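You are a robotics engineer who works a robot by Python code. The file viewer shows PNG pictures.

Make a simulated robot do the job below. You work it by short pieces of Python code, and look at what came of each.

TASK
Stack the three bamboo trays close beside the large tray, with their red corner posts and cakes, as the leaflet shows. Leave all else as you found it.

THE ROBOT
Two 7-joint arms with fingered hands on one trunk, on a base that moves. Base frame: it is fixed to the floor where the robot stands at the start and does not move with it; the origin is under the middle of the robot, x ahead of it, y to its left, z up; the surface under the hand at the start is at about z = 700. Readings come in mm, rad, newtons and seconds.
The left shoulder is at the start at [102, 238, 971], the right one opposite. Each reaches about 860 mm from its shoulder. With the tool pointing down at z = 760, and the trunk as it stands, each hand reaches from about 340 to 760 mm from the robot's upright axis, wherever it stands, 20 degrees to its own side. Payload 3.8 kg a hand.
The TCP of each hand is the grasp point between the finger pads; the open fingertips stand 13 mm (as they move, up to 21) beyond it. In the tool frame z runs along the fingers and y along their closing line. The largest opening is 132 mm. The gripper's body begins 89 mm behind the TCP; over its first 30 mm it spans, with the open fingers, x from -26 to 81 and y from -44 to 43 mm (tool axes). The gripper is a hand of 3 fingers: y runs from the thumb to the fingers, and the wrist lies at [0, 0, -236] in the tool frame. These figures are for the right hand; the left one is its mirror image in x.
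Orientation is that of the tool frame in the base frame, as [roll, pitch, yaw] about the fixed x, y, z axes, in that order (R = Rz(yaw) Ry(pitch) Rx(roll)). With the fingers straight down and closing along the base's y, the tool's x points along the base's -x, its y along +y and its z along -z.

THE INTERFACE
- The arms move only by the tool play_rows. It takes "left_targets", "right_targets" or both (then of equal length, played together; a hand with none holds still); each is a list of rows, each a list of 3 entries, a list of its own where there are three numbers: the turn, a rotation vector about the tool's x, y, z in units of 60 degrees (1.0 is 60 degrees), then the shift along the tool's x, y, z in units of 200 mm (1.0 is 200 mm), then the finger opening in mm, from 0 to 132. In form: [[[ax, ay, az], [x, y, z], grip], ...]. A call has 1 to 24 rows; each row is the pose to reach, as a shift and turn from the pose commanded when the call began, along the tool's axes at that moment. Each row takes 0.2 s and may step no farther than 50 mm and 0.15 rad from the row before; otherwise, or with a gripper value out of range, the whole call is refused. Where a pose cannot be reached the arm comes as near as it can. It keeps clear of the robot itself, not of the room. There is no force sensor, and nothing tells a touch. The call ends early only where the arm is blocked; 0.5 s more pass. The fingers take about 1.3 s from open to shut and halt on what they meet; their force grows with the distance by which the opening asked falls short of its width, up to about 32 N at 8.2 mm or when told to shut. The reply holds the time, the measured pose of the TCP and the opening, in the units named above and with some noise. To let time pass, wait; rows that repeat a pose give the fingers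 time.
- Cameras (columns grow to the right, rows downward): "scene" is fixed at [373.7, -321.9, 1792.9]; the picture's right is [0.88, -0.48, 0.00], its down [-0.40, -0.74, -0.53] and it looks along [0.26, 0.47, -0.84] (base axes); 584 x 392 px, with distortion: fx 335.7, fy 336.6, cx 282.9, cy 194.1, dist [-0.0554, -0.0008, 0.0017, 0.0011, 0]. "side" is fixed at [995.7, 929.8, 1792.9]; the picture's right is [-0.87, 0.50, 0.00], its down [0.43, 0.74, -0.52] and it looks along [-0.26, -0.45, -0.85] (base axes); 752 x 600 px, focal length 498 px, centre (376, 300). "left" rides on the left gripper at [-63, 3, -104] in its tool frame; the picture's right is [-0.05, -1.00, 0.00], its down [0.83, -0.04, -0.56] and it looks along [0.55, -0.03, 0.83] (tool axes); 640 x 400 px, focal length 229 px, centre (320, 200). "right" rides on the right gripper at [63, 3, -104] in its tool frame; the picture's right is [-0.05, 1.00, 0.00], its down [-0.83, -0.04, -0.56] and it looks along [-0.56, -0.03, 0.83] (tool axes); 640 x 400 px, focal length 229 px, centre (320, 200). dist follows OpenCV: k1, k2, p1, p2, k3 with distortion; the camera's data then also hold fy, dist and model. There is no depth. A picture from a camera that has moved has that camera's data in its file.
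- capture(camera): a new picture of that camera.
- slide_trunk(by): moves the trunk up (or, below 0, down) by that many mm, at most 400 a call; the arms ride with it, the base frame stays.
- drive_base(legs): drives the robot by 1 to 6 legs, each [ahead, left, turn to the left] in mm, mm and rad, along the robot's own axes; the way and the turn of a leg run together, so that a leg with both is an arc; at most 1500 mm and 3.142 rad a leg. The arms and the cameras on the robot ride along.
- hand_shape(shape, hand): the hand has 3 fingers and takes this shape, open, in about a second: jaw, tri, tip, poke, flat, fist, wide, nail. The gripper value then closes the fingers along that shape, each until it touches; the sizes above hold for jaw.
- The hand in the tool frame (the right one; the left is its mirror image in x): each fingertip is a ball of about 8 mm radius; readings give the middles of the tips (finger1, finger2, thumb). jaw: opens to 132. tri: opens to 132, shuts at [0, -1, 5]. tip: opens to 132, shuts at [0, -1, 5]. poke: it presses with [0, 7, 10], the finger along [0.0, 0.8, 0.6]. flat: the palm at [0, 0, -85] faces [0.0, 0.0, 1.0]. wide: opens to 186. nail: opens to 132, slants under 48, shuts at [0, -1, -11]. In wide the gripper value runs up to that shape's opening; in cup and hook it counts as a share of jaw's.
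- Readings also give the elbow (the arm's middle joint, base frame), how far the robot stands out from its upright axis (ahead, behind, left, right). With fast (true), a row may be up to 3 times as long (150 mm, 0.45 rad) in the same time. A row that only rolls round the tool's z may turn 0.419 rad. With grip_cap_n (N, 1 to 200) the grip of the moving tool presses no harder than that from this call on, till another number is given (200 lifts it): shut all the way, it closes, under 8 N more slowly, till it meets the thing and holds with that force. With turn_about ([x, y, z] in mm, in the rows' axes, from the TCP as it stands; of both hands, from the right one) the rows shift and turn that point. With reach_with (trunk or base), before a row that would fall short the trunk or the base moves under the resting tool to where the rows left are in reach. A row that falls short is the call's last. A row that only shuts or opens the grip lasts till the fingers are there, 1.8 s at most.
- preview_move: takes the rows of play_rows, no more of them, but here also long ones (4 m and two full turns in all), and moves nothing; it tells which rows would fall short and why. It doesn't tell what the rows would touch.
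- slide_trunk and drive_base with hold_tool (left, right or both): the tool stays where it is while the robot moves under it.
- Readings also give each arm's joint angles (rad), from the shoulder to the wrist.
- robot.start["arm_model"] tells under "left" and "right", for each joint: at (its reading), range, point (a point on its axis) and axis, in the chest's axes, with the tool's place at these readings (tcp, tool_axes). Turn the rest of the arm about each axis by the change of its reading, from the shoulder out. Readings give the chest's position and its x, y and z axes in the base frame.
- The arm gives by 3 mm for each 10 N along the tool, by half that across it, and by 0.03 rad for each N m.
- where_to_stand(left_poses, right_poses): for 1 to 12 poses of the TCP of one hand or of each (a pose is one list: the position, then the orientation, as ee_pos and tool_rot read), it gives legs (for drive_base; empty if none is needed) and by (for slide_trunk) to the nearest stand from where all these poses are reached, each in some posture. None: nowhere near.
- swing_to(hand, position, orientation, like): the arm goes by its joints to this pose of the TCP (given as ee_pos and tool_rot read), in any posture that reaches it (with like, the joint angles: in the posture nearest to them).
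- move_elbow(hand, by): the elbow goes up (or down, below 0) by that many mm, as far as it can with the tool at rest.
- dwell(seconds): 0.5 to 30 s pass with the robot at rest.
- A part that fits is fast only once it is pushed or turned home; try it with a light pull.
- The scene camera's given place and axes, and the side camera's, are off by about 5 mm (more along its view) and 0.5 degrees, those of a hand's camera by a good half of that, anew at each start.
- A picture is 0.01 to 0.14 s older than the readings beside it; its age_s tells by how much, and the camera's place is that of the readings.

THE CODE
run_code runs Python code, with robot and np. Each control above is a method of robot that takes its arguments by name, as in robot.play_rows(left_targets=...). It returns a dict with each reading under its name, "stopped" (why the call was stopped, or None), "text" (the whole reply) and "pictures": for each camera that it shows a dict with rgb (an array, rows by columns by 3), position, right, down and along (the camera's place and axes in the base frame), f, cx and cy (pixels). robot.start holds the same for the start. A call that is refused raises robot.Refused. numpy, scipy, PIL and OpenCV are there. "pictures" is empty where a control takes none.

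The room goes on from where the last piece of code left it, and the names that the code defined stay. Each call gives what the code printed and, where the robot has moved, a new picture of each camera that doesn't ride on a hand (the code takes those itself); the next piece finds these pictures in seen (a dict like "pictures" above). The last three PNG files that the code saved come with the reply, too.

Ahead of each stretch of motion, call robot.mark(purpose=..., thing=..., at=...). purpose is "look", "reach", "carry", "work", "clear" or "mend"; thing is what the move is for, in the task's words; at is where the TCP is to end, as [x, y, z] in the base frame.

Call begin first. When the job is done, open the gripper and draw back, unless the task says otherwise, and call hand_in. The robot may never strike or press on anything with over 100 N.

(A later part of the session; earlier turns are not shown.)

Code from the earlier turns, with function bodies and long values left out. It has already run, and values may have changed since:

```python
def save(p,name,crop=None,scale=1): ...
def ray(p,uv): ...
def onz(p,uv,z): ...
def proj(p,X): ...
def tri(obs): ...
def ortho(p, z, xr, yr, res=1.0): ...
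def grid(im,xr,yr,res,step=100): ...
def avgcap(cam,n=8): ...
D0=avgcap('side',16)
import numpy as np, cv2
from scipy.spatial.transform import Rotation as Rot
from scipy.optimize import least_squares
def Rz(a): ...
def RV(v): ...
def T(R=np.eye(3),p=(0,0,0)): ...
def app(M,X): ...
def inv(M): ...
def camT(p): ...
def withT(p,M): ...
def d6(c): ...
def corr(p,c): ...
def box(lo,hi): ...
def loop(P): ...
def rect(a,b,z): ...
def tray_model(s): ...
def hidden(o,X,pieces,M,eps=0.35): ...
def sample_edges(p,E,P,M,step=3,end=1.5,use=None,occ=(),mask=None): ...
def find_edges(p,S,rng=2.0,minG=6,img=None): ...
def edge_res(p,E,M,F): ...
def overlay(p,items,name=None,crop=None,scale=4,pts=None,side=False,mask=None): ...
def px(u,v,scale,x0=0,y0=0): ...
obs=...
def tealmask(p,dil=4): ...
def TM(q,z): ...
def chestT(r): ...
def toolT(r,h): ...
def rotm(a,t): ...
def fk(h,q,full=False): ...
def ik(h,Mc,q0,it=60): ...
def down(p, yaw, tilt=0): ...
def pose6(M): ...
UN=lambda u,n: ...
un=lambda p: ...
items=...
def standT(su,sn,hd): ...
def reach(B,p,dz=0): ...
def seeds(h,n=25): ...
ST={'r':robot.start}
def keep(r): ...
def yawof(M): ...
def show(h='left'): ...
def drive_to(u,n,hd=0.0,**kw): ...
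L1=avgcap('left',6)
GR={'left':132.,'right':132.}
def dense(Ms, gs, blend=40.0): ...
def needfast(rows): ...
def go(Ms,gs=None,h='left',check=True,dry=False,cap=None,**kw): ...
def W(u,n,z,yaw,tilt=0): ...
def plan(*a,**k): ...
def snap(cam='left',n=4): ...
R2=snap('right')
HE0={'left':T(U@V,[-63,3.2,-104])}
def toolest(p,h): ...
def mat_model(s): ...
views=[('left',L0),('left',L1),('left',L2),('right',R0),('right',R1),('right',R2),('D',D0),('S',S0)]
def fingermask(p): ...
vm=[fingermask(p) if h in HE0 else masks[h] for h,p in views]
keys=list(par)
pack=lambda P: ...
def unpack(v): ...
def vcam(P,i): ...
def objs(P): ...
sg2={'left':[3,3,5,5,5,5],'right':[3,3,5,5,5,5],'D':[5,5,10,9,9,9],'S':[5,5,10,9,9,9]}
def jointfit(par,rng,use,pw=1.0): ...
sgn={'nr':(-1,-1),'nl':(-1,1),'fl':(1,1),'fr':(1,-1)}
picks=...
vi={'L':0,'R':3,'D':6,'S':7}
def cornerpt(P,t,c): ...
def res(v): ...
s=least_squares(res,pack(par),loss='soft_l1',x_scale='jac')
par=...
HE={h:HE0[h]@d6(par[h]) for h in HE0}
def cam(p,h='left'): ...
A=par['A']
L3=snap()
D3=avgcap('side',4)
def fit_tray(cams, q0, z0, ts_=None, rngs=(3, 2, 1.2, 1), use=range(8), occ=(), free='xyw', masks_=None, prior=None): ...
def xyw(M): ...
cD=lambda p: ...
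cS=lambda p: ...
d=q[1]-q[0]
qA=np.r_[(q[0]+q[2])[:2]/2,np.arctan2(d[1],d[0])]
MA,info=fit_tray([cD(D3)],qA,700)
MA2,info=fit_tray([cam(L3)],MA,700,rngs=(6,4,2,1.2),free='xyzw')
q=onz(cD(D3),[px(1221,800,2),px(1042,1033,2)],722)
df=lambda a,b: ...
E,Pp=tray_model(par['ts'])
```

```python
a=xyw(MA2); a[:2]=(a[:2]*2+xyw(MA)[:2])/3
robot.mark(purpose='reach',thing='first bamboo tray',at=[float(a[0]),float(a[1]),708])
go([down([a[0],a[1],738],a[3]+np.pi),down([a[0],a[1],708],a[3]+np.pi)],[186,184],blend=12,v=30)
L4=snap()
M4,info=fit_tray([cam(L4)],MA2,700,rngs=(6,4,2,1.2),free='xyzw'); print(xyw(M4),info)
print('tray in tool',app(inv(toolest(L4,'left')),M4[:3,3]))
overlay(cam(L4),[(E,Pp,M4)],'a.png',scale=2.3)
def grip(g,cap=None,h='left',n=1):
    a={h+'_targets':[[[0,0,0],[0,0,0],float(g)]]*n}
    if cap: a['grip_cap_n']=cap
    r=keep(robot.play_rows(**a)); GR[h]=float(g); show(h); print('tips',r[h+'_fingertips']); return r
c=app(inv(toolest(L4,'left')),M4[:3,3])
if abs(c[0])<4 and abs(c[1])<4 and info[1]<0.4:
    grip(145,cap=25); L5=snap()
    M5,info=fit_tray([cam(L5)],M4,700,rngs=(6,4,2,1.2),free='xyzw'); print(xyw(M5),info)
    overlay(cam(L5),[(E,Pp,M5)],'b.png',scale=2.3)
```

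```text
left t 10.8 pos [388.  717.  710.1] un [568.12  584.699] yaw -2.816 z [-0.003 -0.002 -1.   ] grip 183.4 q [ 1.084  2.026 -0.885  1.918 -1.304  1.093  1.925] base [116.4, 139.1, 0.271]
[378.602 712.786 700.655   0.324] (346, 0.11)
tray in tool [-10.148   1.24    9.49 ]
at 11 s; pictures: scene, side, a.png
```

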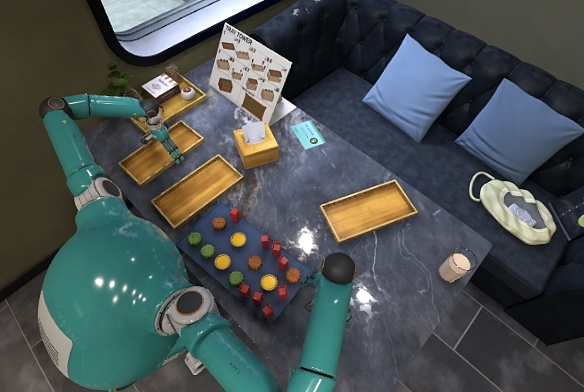

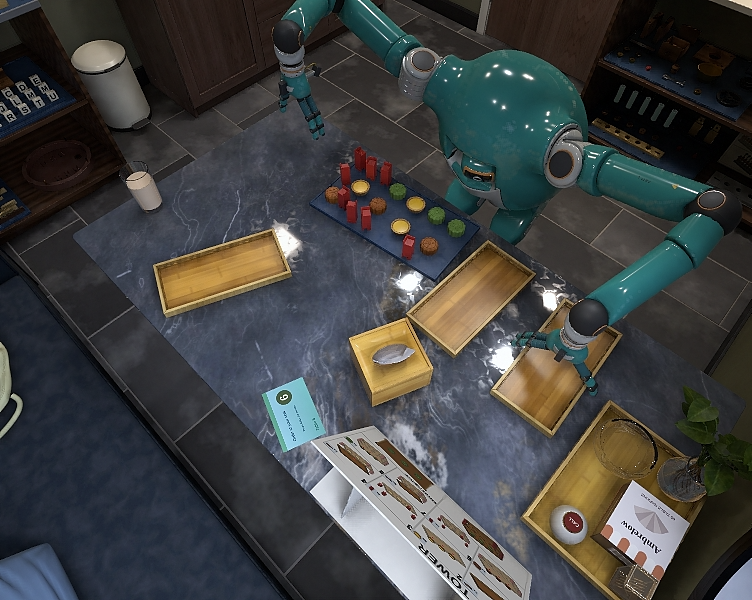

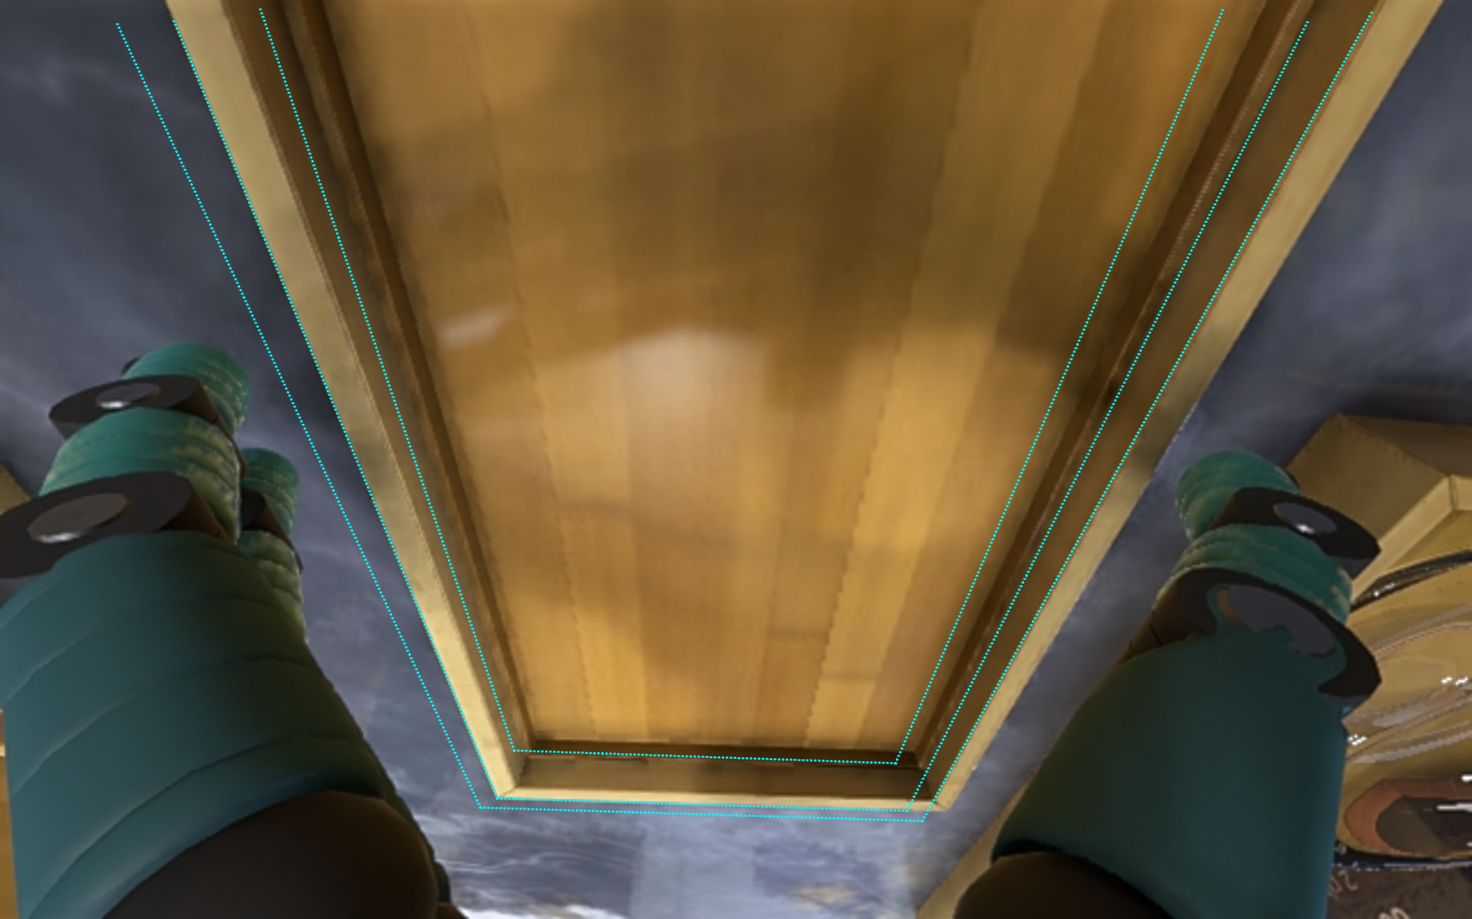

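```python
L4b=snap(); D4=avgcap('side',4)
print('change since last picture',np.abs(L4b['rgb'].astype(int)-L4['rgb']).mean())
c4=cam(L4b)
q=onz(c4,[px(497,797,2.3),px(946,808,2.3),px(166,0,2.3),px(1443,0,2.3)],720.5)
d=(q[0]-q[2])/np.linalg.norm(q[0]-q[2])+(q[1]-q[3])/np.linalg.norm(q[1]-q[3]); yw=np.arctan2(d[1],d[0]); ctr=(q[0]+q[1])[:2]/2-165.3*np.array([np.cos(yw),np.sin(yw)])
M4,info=fit_tray([c4],np.r_[ctr,yw],700,rngs=(4,2,1.2),free='xyzw'); print(xyw(M4),info)
M4d,info=fit_tray([cD(D4)],TM(xyw(M4)[[0,1,3]],700),700); print(xyw(M4d),info)
print('tray in tool',app(inv(toolest(L4b,'left')),M4[:3,3]))
overlay(c4,[(E,Pp,M4)],'a.png',scale=2.3)
```

```text
change since last picture 4.630123697916667
[368.967 717.734 700.701   0.325] (633, 0.45)
[368.725 717.695 700.      0.324] (157, 0.09)
tray in tool [-17.687  -6.537   9.46 ]
at 11 s; pictures: a.png
```

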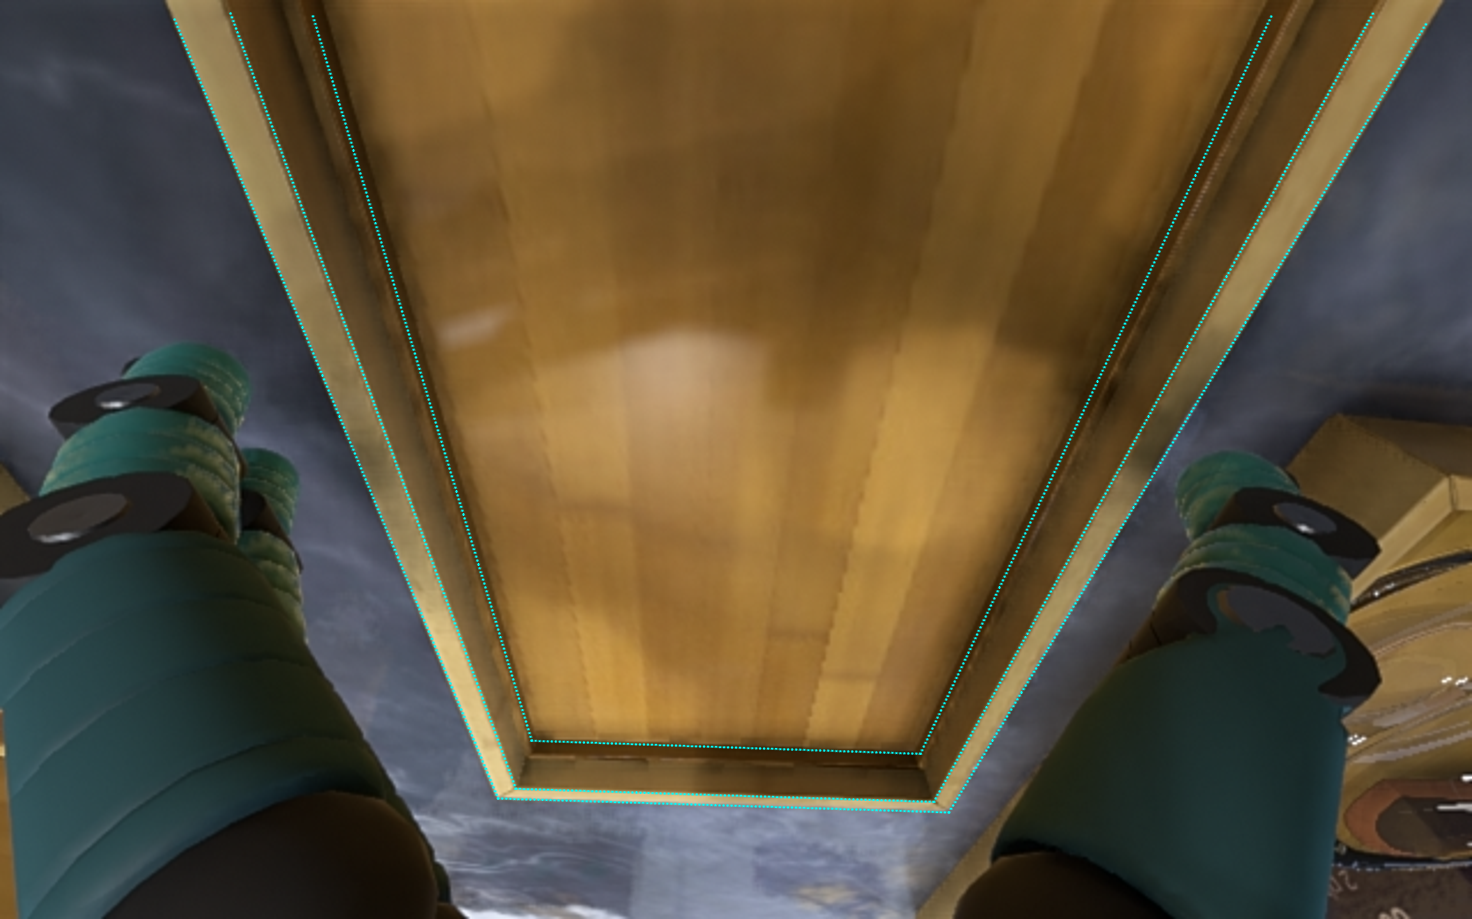

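```python
robot.mark(purpose='reach',thing='first bamboo tray',at=[369,718,708])
go([down([368.9,717.7,708.5],0.325+np.pi)],178,v=12)
L4=snap()
M4,info=fit_tray([cam(L4)],M4,700,rngs=(5,3,2,1.2),free='xyzw'); print(xyw(M4),info)
c=app(inv(toolest(L4,'left')),M4[:3,3]); print('tray in tool',c, ST['r']['left_fingertips'])
if abs(c[0])<5 and abs(c[1])<4 and info[1]<0.6:
    grip(145,cap=25); L5=snap()
    M5,info=fit_tray([cam(L5)],M4,700,rngs=(5,3,2,1.2),free='xyzw'); print(xyw(M5),info)
    overlay(cam(L5),[(E,Pp,M5)],'b.png',scale=2.3)
else: overlay(cam(L4),[(E,Pp,M4)],'a.png',scale=2.3)
```

```text
left t 11.7 pos [369.  717.8 708.3] un [550.051 590.628] yaw -2.816 z [-0.001 -0.001 -1.   ] grip 177.5 q [ 1.143  2.08  -1.002  1.965 -1.293  1.033  1.902] base [116.3, 139.1, 0.271]
[369.275 717.74  700.763   0.325] (594, 0.36)
tray in tool [0.395 0.312 7.652] [[-12.1, 95.8, -8.7], [11.5, 96.0, -8.4], [-0.9, -96.7, -11.3]]
left t 12.7 pos [368.6 718.9 708.8] un [549.965 591.795] yaw -2.815 z [ 0.005  0.002 -1.   ] grip 162.8 q [ 1.141  2.086 -1.004  1.969 -1.293  1.025  1.902] base [116.3, 139.1, 0.271]
tips [[-11.0, 88.8, -4.4], [11.9, 88.9, -4.7], [-0.2, -87.4, -3.8]]
[369.253 719.346 700.16    0.325] (552, 0.36)
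at 13 s; pictures: scene, side, b.png
```

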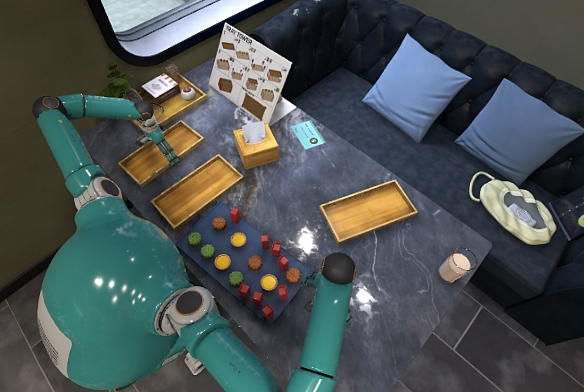

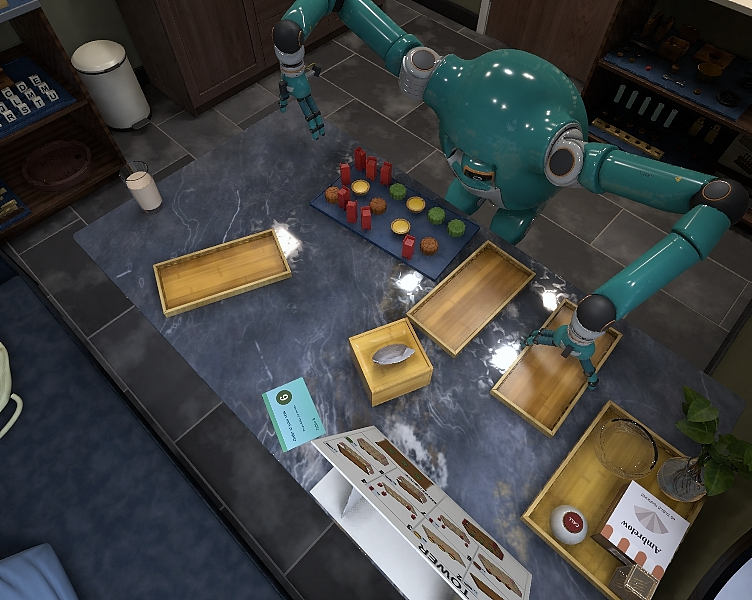

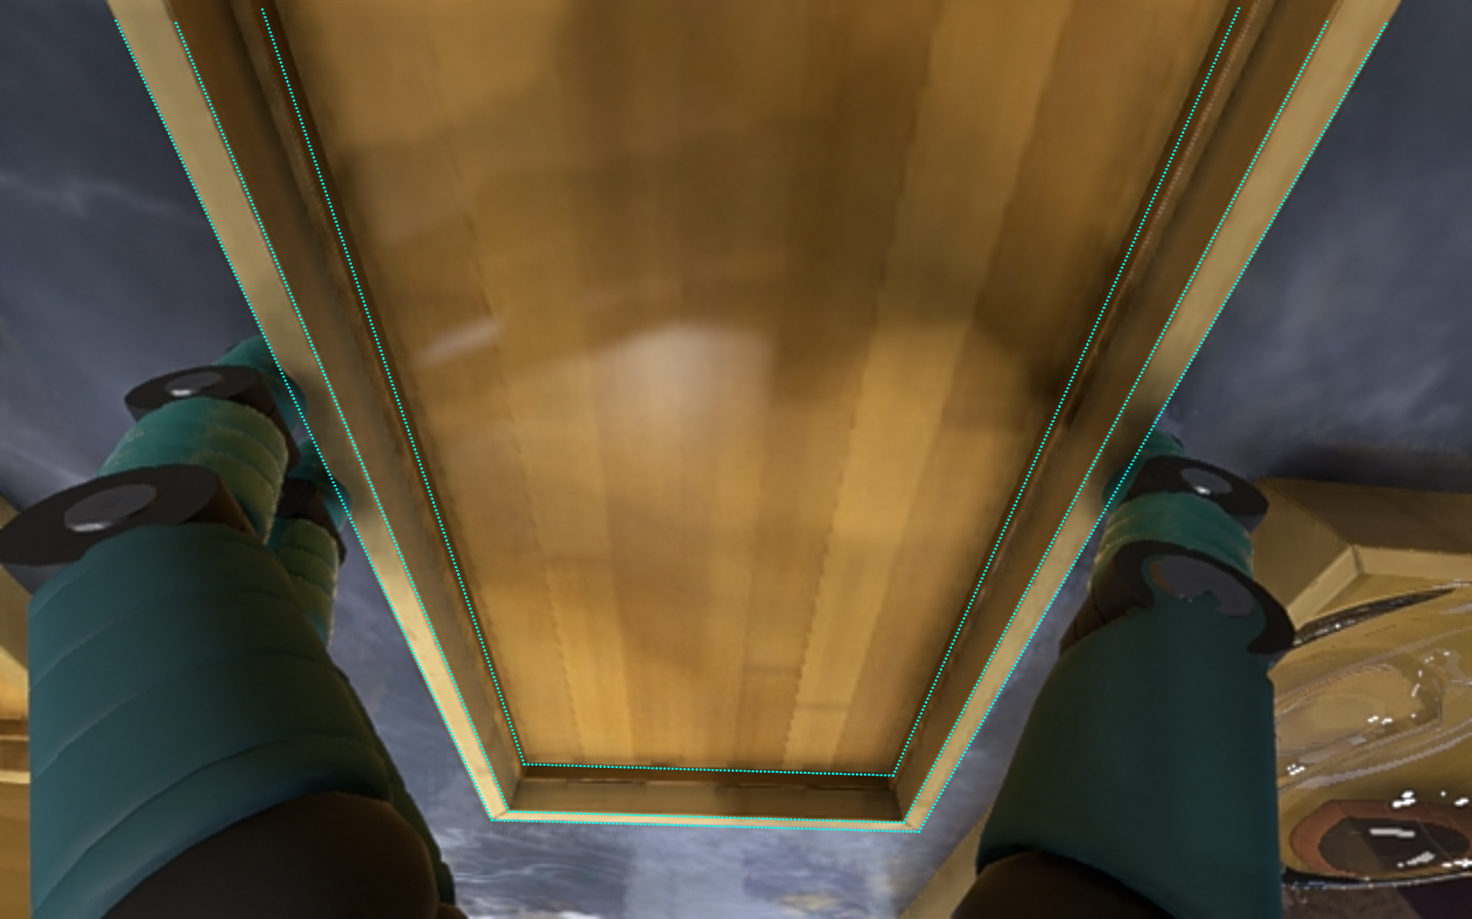

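```python
Gt=inv(toolest(L5,'left'))@M5
site=TM(np.r_[UN(620,605),0.267],700)
tgt=site@inv(Gt)
robot.mark(purpose='carry',thing='first bamboo tray',at=[float(x) for x in tgt[:3,3]])
cur=toolT(ST['r'],'left'); up=lambda M,dz:T(p=[0,0,dz])@M
go([up(cur,22),up(tgt,22),up(tgt,8)],v=25,blend=14)
L6=snap(); D6=avgcap('side',4)
Mp=toolest(L6,'left')@Gt
M6,info=fit_tray([cam(L6)],Mp,700,rngs=(4,3,2,1.2),free='xyzrpw'); print(xyw(M6),info)
dd=inv(Mp)@M6; print('slip',dd[:3,3],Rot.from_matrix(dd[:3,:3]).as_rotvec())
overlay(cam(L6),[(E,Pp,M6)],'b.png',scale=2.3)
```

```text
left t 14.3 pos [430.7 748.3 713.4] un [617.715 603.228] yaw -2.874 z [ 0.004  0.003 -1.   ] grip 162.6 q [ 1.194  1.859 -0.869  1.703 -1.367  1.255  1.813] base [116.3, 139.1, 0.271]
[430.615 748.761 704.861   0.267] (578, 0.39)
slip [-0.772  0.178 -0.327] [-0.001 -0.004 -0.001]
at 14 s; pictures: scene, side, b.png
```

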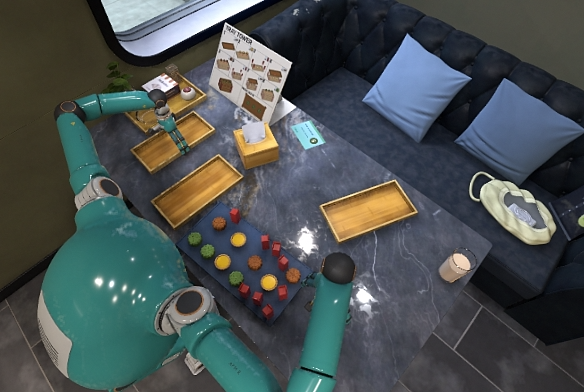

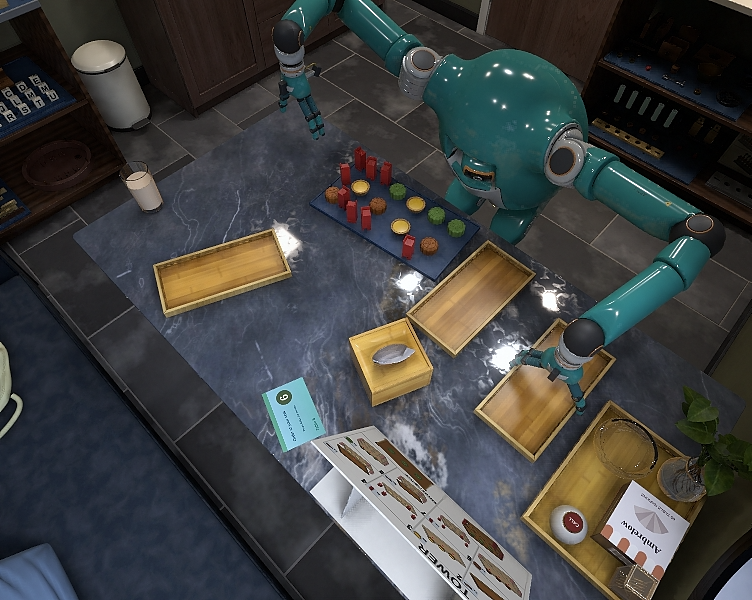

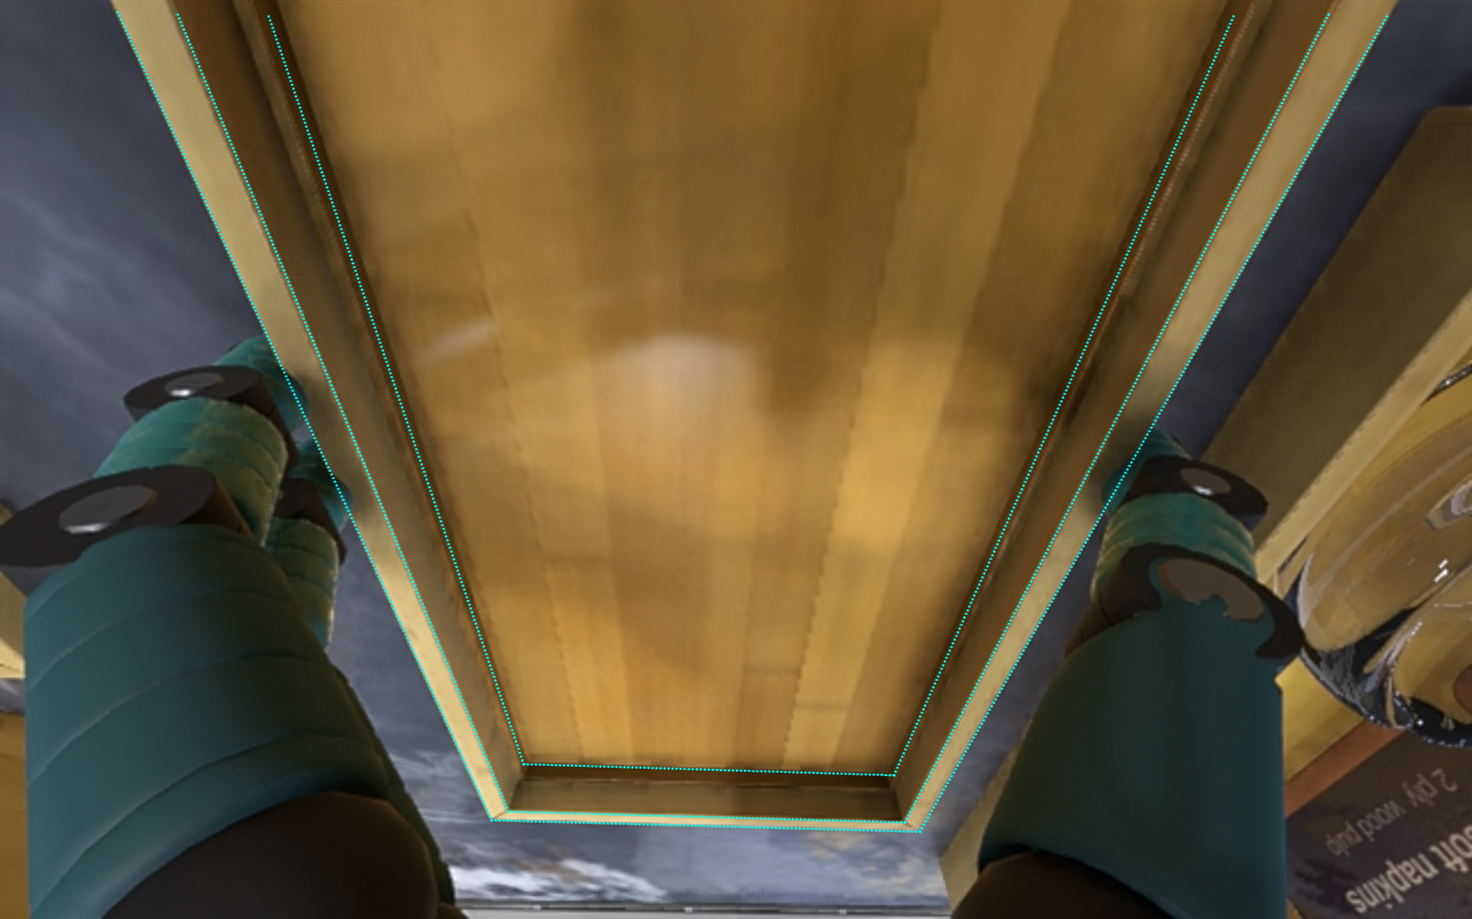

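```python
print(robot.preview_move(left_targets=[[[0,0,0],[0,0,0],145]])['text'], app(toolT(ST['r'],'left'),ST['r']['left_fingertips']))
def rel(dw,gs=None,h='left',cap=None,rot=None):
    # dw: list of base-frame shifts from the commanded pose, one row each
    R=toolT(ST['r'],h)[:3,:3]; gs=[GR[h]]*len(dw) if gs is None else gs
    rot=[np.zeros(3)]*len(dw) if rot is None else rot
    rows=[[[float(x) for x in R.T@np.array(w,float)/(np.pi/3)],[float(x) for x in R.T@np.array(d,float)/200],float(g)] for d,g,w in zip(dw,gs,rot)]
    a={h+'_targets':rows}
    if cap: a['grip_cap_n']=cap
    r=keep(robot.play_rows(**a)); GR[h]=float(gs[-1]); show(h); return r
rel([[0,0,-3],[0,0,-5]])
robot.mark(purpose='clear',thing='first bamboo tray',at=[431,748,708])
grip(176)
L7=snap()
M7,info=fit_tray([cam(L7)],TM(xyw(M6)[[0,1,3]],700),700,rngs=(4,3,2,1.2),free='xyzw'); print(xyw(M7),info)
```

```text
every row is in reach
left fingertips at the last pose, as now bent (base frame): [[443.0, 661.0, 719.0], [466.0, 667.0, 719.0], [408.0, 833.0, 719.0]] [[442.689 660.018 716.7  ]
 [465.635 666.318 717.619]
 [407.346 832.516 717.338]]
left t 15.0 pos [431.  749.6 709.5] un [618.357 604.397] yaw -2.874 z [ 0.004  0.005 -1.   ] grip 162.7 q [ 1.189  1.854 -0.873  1.702 -1.372  1.246  1.813] base [116.3, 139.1, 0.271]
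left t 16.1 pos [431.  749.6 709.6] un [618.357 604.397] yaw -2.873 z [ 0.005  0.005 -1.   ] grip 175.5 q [ 1.189  1.854 -0.873  1.702 -1.372  1.246  1.813] base [116.3, 139.1, 0.271]
tips [[-12.2, 96.2, -7.9], [12.6, 95.6, -8.0], [0.0, -96.3, -11.3]]
[431.734 750.321 700.068   0.267] (583, 0.39)
at 16 s; pictures: scene, side
```

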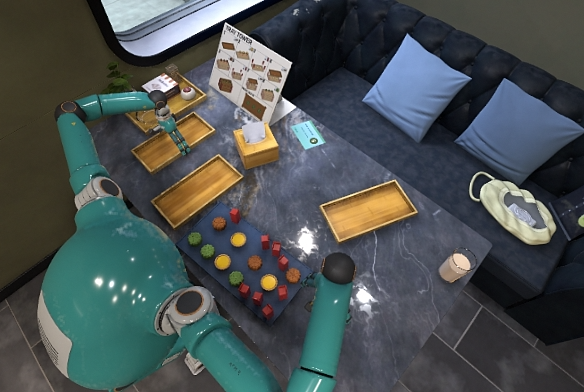

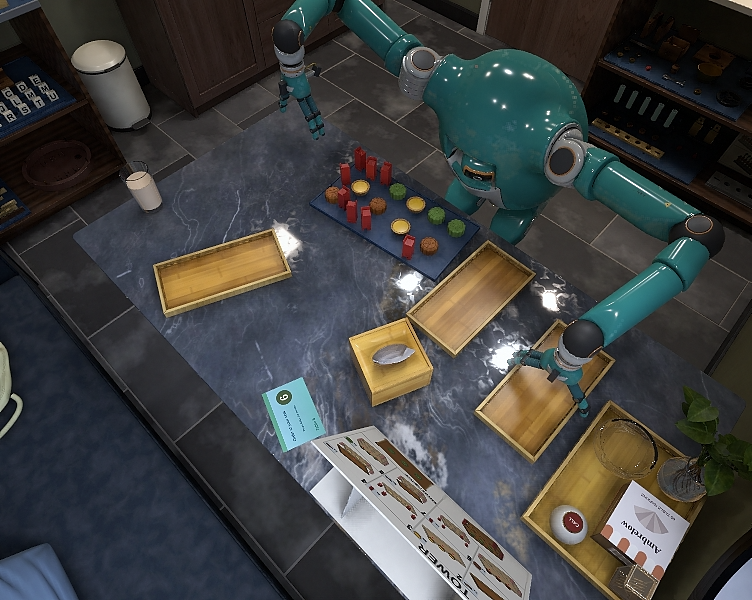

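```python
def post_model(s):
    # origin: middle of the foot; lips on +x and +y.  w width, H seat height, hl lip height, tl lip thickness, tt lip top thickness, g groove depth, go outer skirt thickness, pg peg size
    w,H,hl,tl,tt,g,go_,pg=s; a=w/2; Z=H+hl; i=a-tl; t=a-tt; o=a-go_; k=-a+pg
    E=[([a,a,0],[a,a,Z]),([-a,a,0],[-a,a,Z]),([a,-a,0],[a,-a,Z]),([-a,-a,0],[-a,-a,H]),   #0-3 verticals
       ([a,a,Z],[-a,a,Z]),([a,a,Z],[a,-a,Z]),([-a,-a,H],[i,-a,H]),([-a,-a,H],[-a,i,H]),      #4-7 top outer, seat outer
       ([a,a,0],[-a,a,0]),([a,a,0],[a,-a,0]),                                                  #8-9 skirt bottom
       ([i,i,H],[i,-a,H]),([i,i,H],[-a,i,H]),                                                  #10-11 seat inner
       ([t,t,Z],[t,-a,Z]),([t,t,Z],[-a,t,Z]),                                                  #12-13 lip top inner
       ([-a,-a,0],[k,-a,0]),([-a,-a,0],[-a,k,0]),                                              #14-15 peg bottom
       ([k,-a,g],[o,-a,g]),([-a,k,g],[-a,o,g]),                                                #16-17 groove roof
       ([k,-a,0],[k,-a,g]),([o,-a,0],[o,-a,g]),([-a,k,0],[-a,k,g]),([-a,o,0],[-a,o,g])]       #18-21 groove sides
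    P=[box([-a,-a,g],[a,a,H]),box([o,-a,0],[a,a,g+1]),box([-a,o,0],[a,a,g+1]),box([-a,-a,0],[k,k,g+1])]
    sl=(tl-tt)/hl
    N,c=box([i,-a,H-1],[a,a,Z]); P.append((np.vstack([N,[-1,0,sl]]),np.r_[c,-i+sl*H]))
    N,c=box([-a,i,H-1],[a,a,Z]); P.append((np.vstack([N,[0,-1,sl]]),np.r_[c,-i+sl*H]))
    return np.array(E,float),P
VC=[vcam(par,i) for i in range(8)]
# seat corners picked in R0 (x5 crop), R2, L0, L1
def t3(*o): 
    X,e=tri(list(o)); return X,e
f0=lambda u,v:(VC[3],px(u,v,5,310,0)); f2=lambda u,v:(VC[5],px(u,v,2)); fd=lambda u,v:(VC[6],px(u,v,7,300,135))
print('P5 seat inner corner',t3(f0(279,378),f2(930,96)))
print('P5 lip corner',t3(f0(374,565),f2(937,188)))
print('P5 lip end',t3(f0(427,420),f2(982,129)))
print('P3 seat corner',t3(f0(896,722),f2(1079,317)),'lip corner',t3(f0(1105,715),f2(1153,332)))
print('P2 foot',t3(f0(953,567),fd(429,662)), onz(VC[3],[px(953,567,5,310,0),px(1030,463,5,310,0)],705))
save(R2,'r.png',crop=(405,30,640,190),scale=6); save(L1,'l.png',crop=(545,100,640,165),scale=12)
```

```text
P5 seat inner corner (array([509.426, -64.403, 767.312]), [0.1, 0.1])
P5 lip corner (array([539.549, -46.825, 775.318]), [0.1, 0.1])
P5 lip end (array([516.018, -39.884, 773.191]), [0.5, 0.5])
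P3 seat corner (array([578.44 ,  65.465, 767.815]), [0.4, 0.4]) lip corner (array([575.667,  99.743, 776.175]), [0.3, 0.3])
P2 foot (array([567.339, 118.519, 696.206]), [0.3, 0.3]) [[564.641 112.084 705.   ]
 [542.003 120.986 705.   ]]
at 16 s; pictures: r.png, l.png
```

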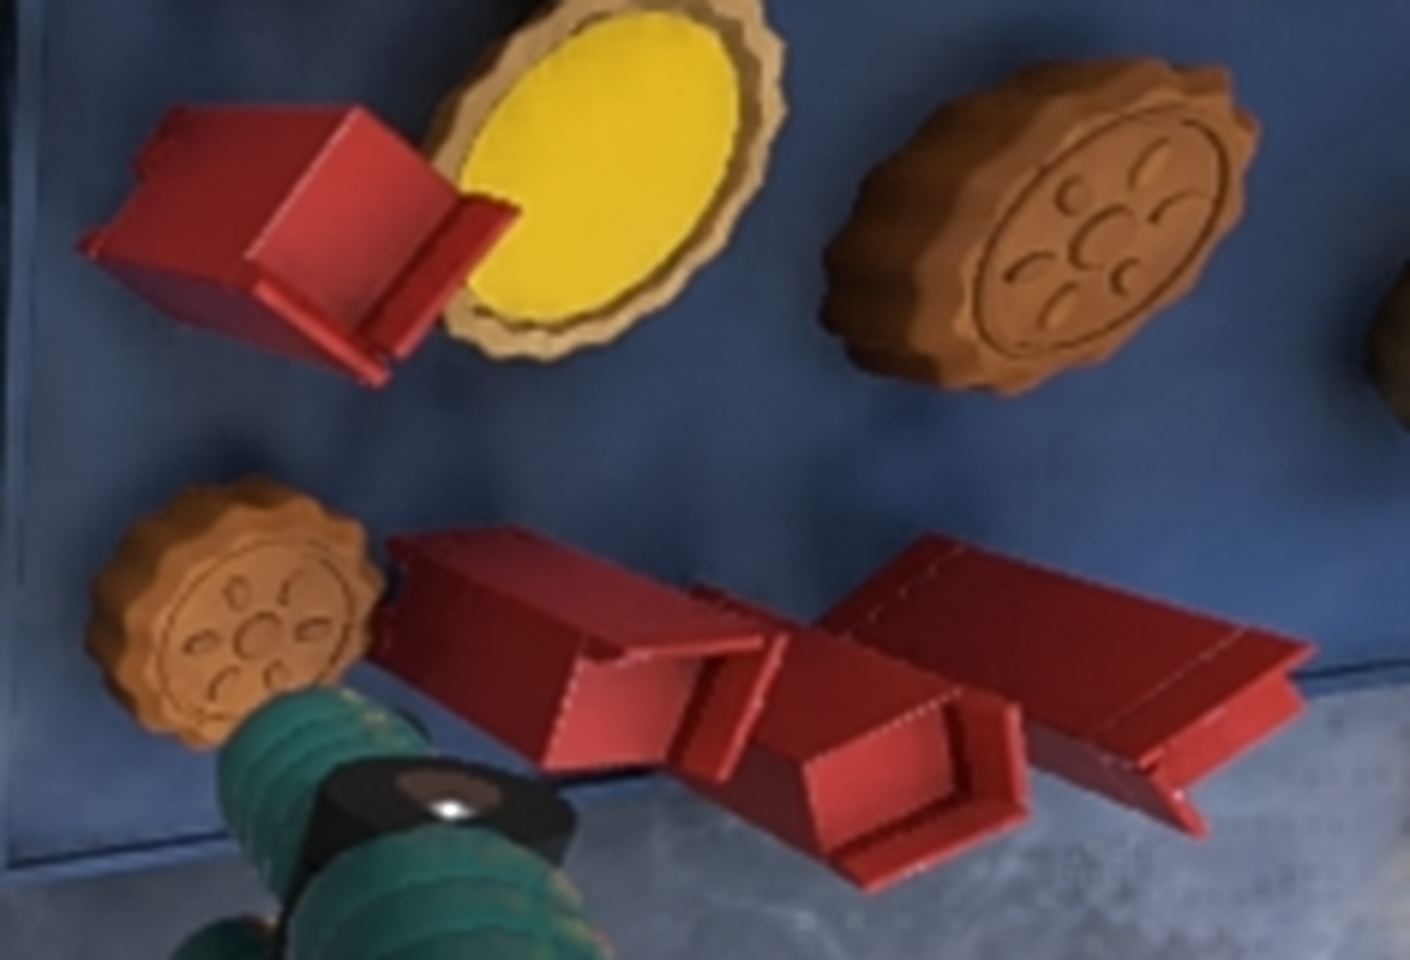

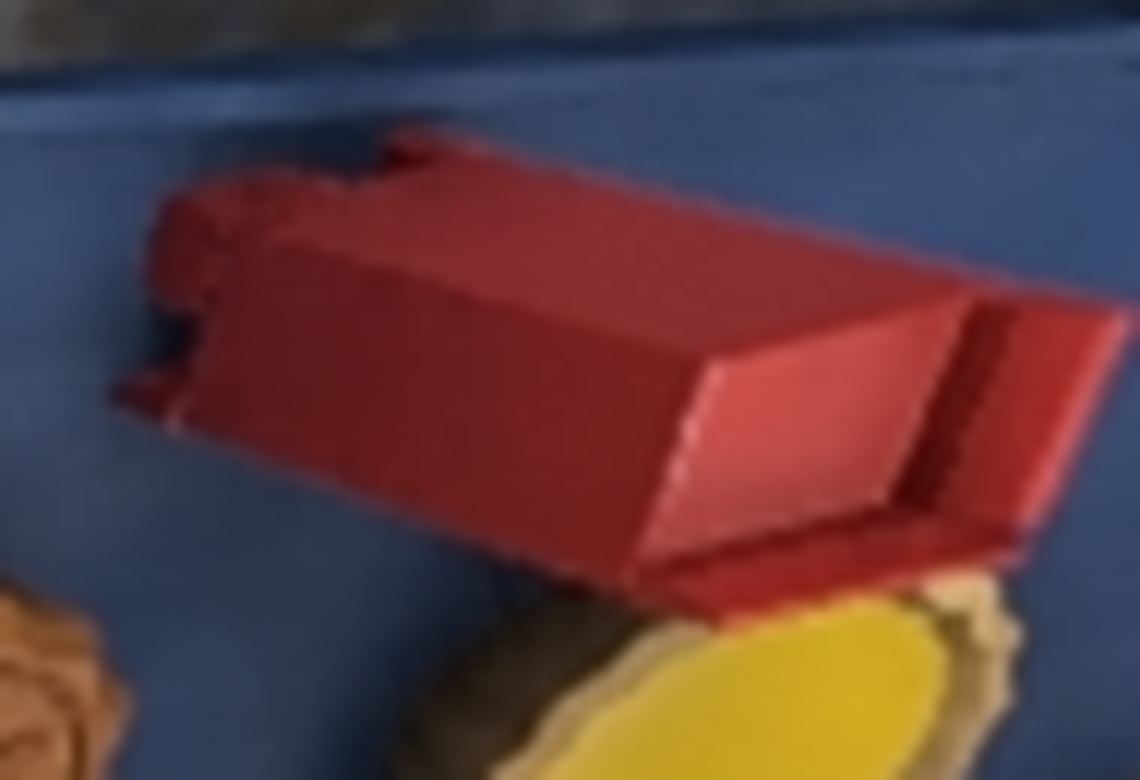

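```python
def cmask(p,kind):
    im=cv2.GaussianBlur(p['rgb'],(0,0),0.6); hsv=cv2.cvtColor(im,cv2.COLOR_RGB2HSV).astype(int); H,S,Vv=hsv[...,0],hsv[...,1],hsv[...,2]
    if kind=='y': return (H>=10)&(H<=32)&(S>60)&(Vv>35)
    if kind=='b': return (H>=5)&(H<=20)&(S>90)&(Vv>25)
    if kind=='g': return (H>=33)&(H<=65)&(S>70)&(Vv>25)
    if kind=='r': return ((H<=5)|(H>=160))&(S>90)&(Vv>25)
ang=np.linspace(0,2*np.pi,48,endpoint=False); circ=np.stack([np.cos(ang),np.sin(ang)],1)
def cake_pts(c,z0,s):
    r1,r2,h=s; return np.vstack([np.c_[c+r1*circ,np.full(48,z0)],np.c_[c+r2*circ,np.full(48,z0+h)]])
def cake_contour(p,kind,c,z0,s,mask=None,grow=5):
    uv=proj(p,cake_pts(np.array(c),z0,s)); h,w=p['rgb'].shape[:2]
    if ((np.r_[c,z0]-p['position'])@p['along'])<30: return np.zeros((0,2))
    roi=np.zeros((h,w),np.uint8); cv2.fillConvexPoly(roi,cv2.convexHull(np.round(uv).astype(np.int32)),1)
    roi=cv2.dilate(roi,np.ones((2*grow+1,2*grow+1),np.uint8))
    m=(cmask(p,kind)&(roi>0)).astype(np.uint8); m=cv2.morphologyEx(m,cv2.MORPH_OPEN,np.ones((2,2),np.uint8),anchor=(-1,-1)) if False else m
    cs,_=cv2.findContours(m,cv2.RETR_EXTERNAL,cv2.CHAIN_APPROX_NONE)
    if not cs: return np.zeros((0,2))
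    q=max(cs,key=len)[:,0,:]
    bad=cv2.dilate((cmask(p,'r')|(fingermask(p) if mask is None else mask)|(roi==0)).astype(np.uint8),np.ones((3,3),np.uint8))>0
    ok=~bad[q[:,1],q[:,0]]&(q[:,0]>1)&(q[:,1]>1)&(q[:,0]<w-2)&(q[:,1]<h-2)
    return q[ok].astype(float)
dirs=np.stack([np.cos(np.linspace(0,2*np.pi,90,endpoint=False)),np.sin(np.linspace(0,2*np.pi,90,endpoint=False))],1)
def hull_res(p,X,q):
    sup=(proj(p,X)@dirs.T).max(0); return (q@dirs.T-sup).max(1)+0.4
CK={k:np.array(v,float) for k,v in items.items() if k[0]!='P'}
CS={'y':np.array([20,27,20.]),'b':np.array([23.5,23.5,25.]),'g':np.array([23.5,23.5,25.])}
zm=705.
vs=[0,1,3,5,6,7]
for itn in range(3):
    data=[(k,i,cake_contour(VC[i],k[0],CK[k],zm,CS[k[0]],vm[i],grow=6 if i<6 else 3)) for k in CK for i in vs]; data=[d for d in data if len(d[2])>15]
    ks=list(CK)
    def res(v):
        return np.concatenate([hull_res(VC[i],cake_pts(v[2*ks.index(k):2*ks.index(k)+2],v[27],v[18+3*'ybg'.index(k[0]):21+3*'ybg'.index(k[0])]),q)/0.6 for k,i,q in data]+[[(v[27]-705)/1]])
    s=least_squares(res,np.r_[np.concatenate([CK[k] for k in ks]),CS['y'],CS['b'],CS['g'],zm],loss='soft_l1')
    CK={k:s.x[2*j:2*j+2] for j,k in enumerate(ks)}; CS={c:s.x[18+3*j:21+3*j] for j,c in enumerate('ybg')}; zm=s.x[27]
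print(CK,CS,zm,np.median(np.abs(s.fun)))
ps=np.array([24,62.5,8.5,2.5,0.6,7,2,9.])
def from_corners(seat,lip):
    d=np.array(lip[:2])-seat[:2]; return np.r_[(np.array(seat[:2])+lip[:2])/2,np.arctan2(d[1],d[0])-np.pi/4]
PO={'P5':np.array([524.5,-55.6,-0.256]),'P3':np.array([577,82.6,0.867]),'P2':np.array([557.8,127.7,-1.945])}
PO['P1']=from_corners(onz(VC[1],px(712,362,12,545,100),767.5)[0],onz(VC[1],px(1025,555,12,545,100),776)[0])
PO['P4']=from_corners(onz(VC[5],px(545,768,6,405,30),767.5)[0],onz(VC[5],px(785,635,6,405,30),776)[0])
print(PO)
Ep,Pq=post_model(ps)
its=[(Ep,Pq,TM(PO[k],705)) for k in PO]
overlay(VC[5],its,'a.png',crop=(405,30,640,190),scale=6)
a=overlay(VC[6],its,crop=(330,138,400,200),scale=14); b=overlay(VC[7],[],crop=(230,275,285,330),scale=868/55); save(np.hstack([a,b[:a.shape[0]]]),'b.png')
```

```text
{'y1': array([479.84 , 185.125]), 'y2': array([398.024, 135.783]), 'y3': array([504.381,  -1.142]), 'b1': array([445.928, 277.786]), 'b2': array([493.911,  82.783]), 'b3': array([584.51 , -17.823]), 'g1': array([345.924, 263.382]), 'g2': array([368.291, 197.816]), 'g3': array([413.73 ,  63.491])} {'y': array([19.804, 27.95 , 16.832]), 'b': array([23.319, 23.493, 17.969]), 'g': array([22.699, 23.544, 19.439])} 710.1729550678617 0.760855267290444
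{'P5': array([524.5  , -55.6  ,  -0.256]), 'P3': array([577.   ,  82.6  ,   0.867]), 'P2': array([557.8  , 127.7  ,  -1.945]), 'P1': array([508.761, 266.828,  -2.491]), 'P4': array([573.1  ,  28.362,   1.89 ])}
at 16 s; pictures: a.png, b.png
```

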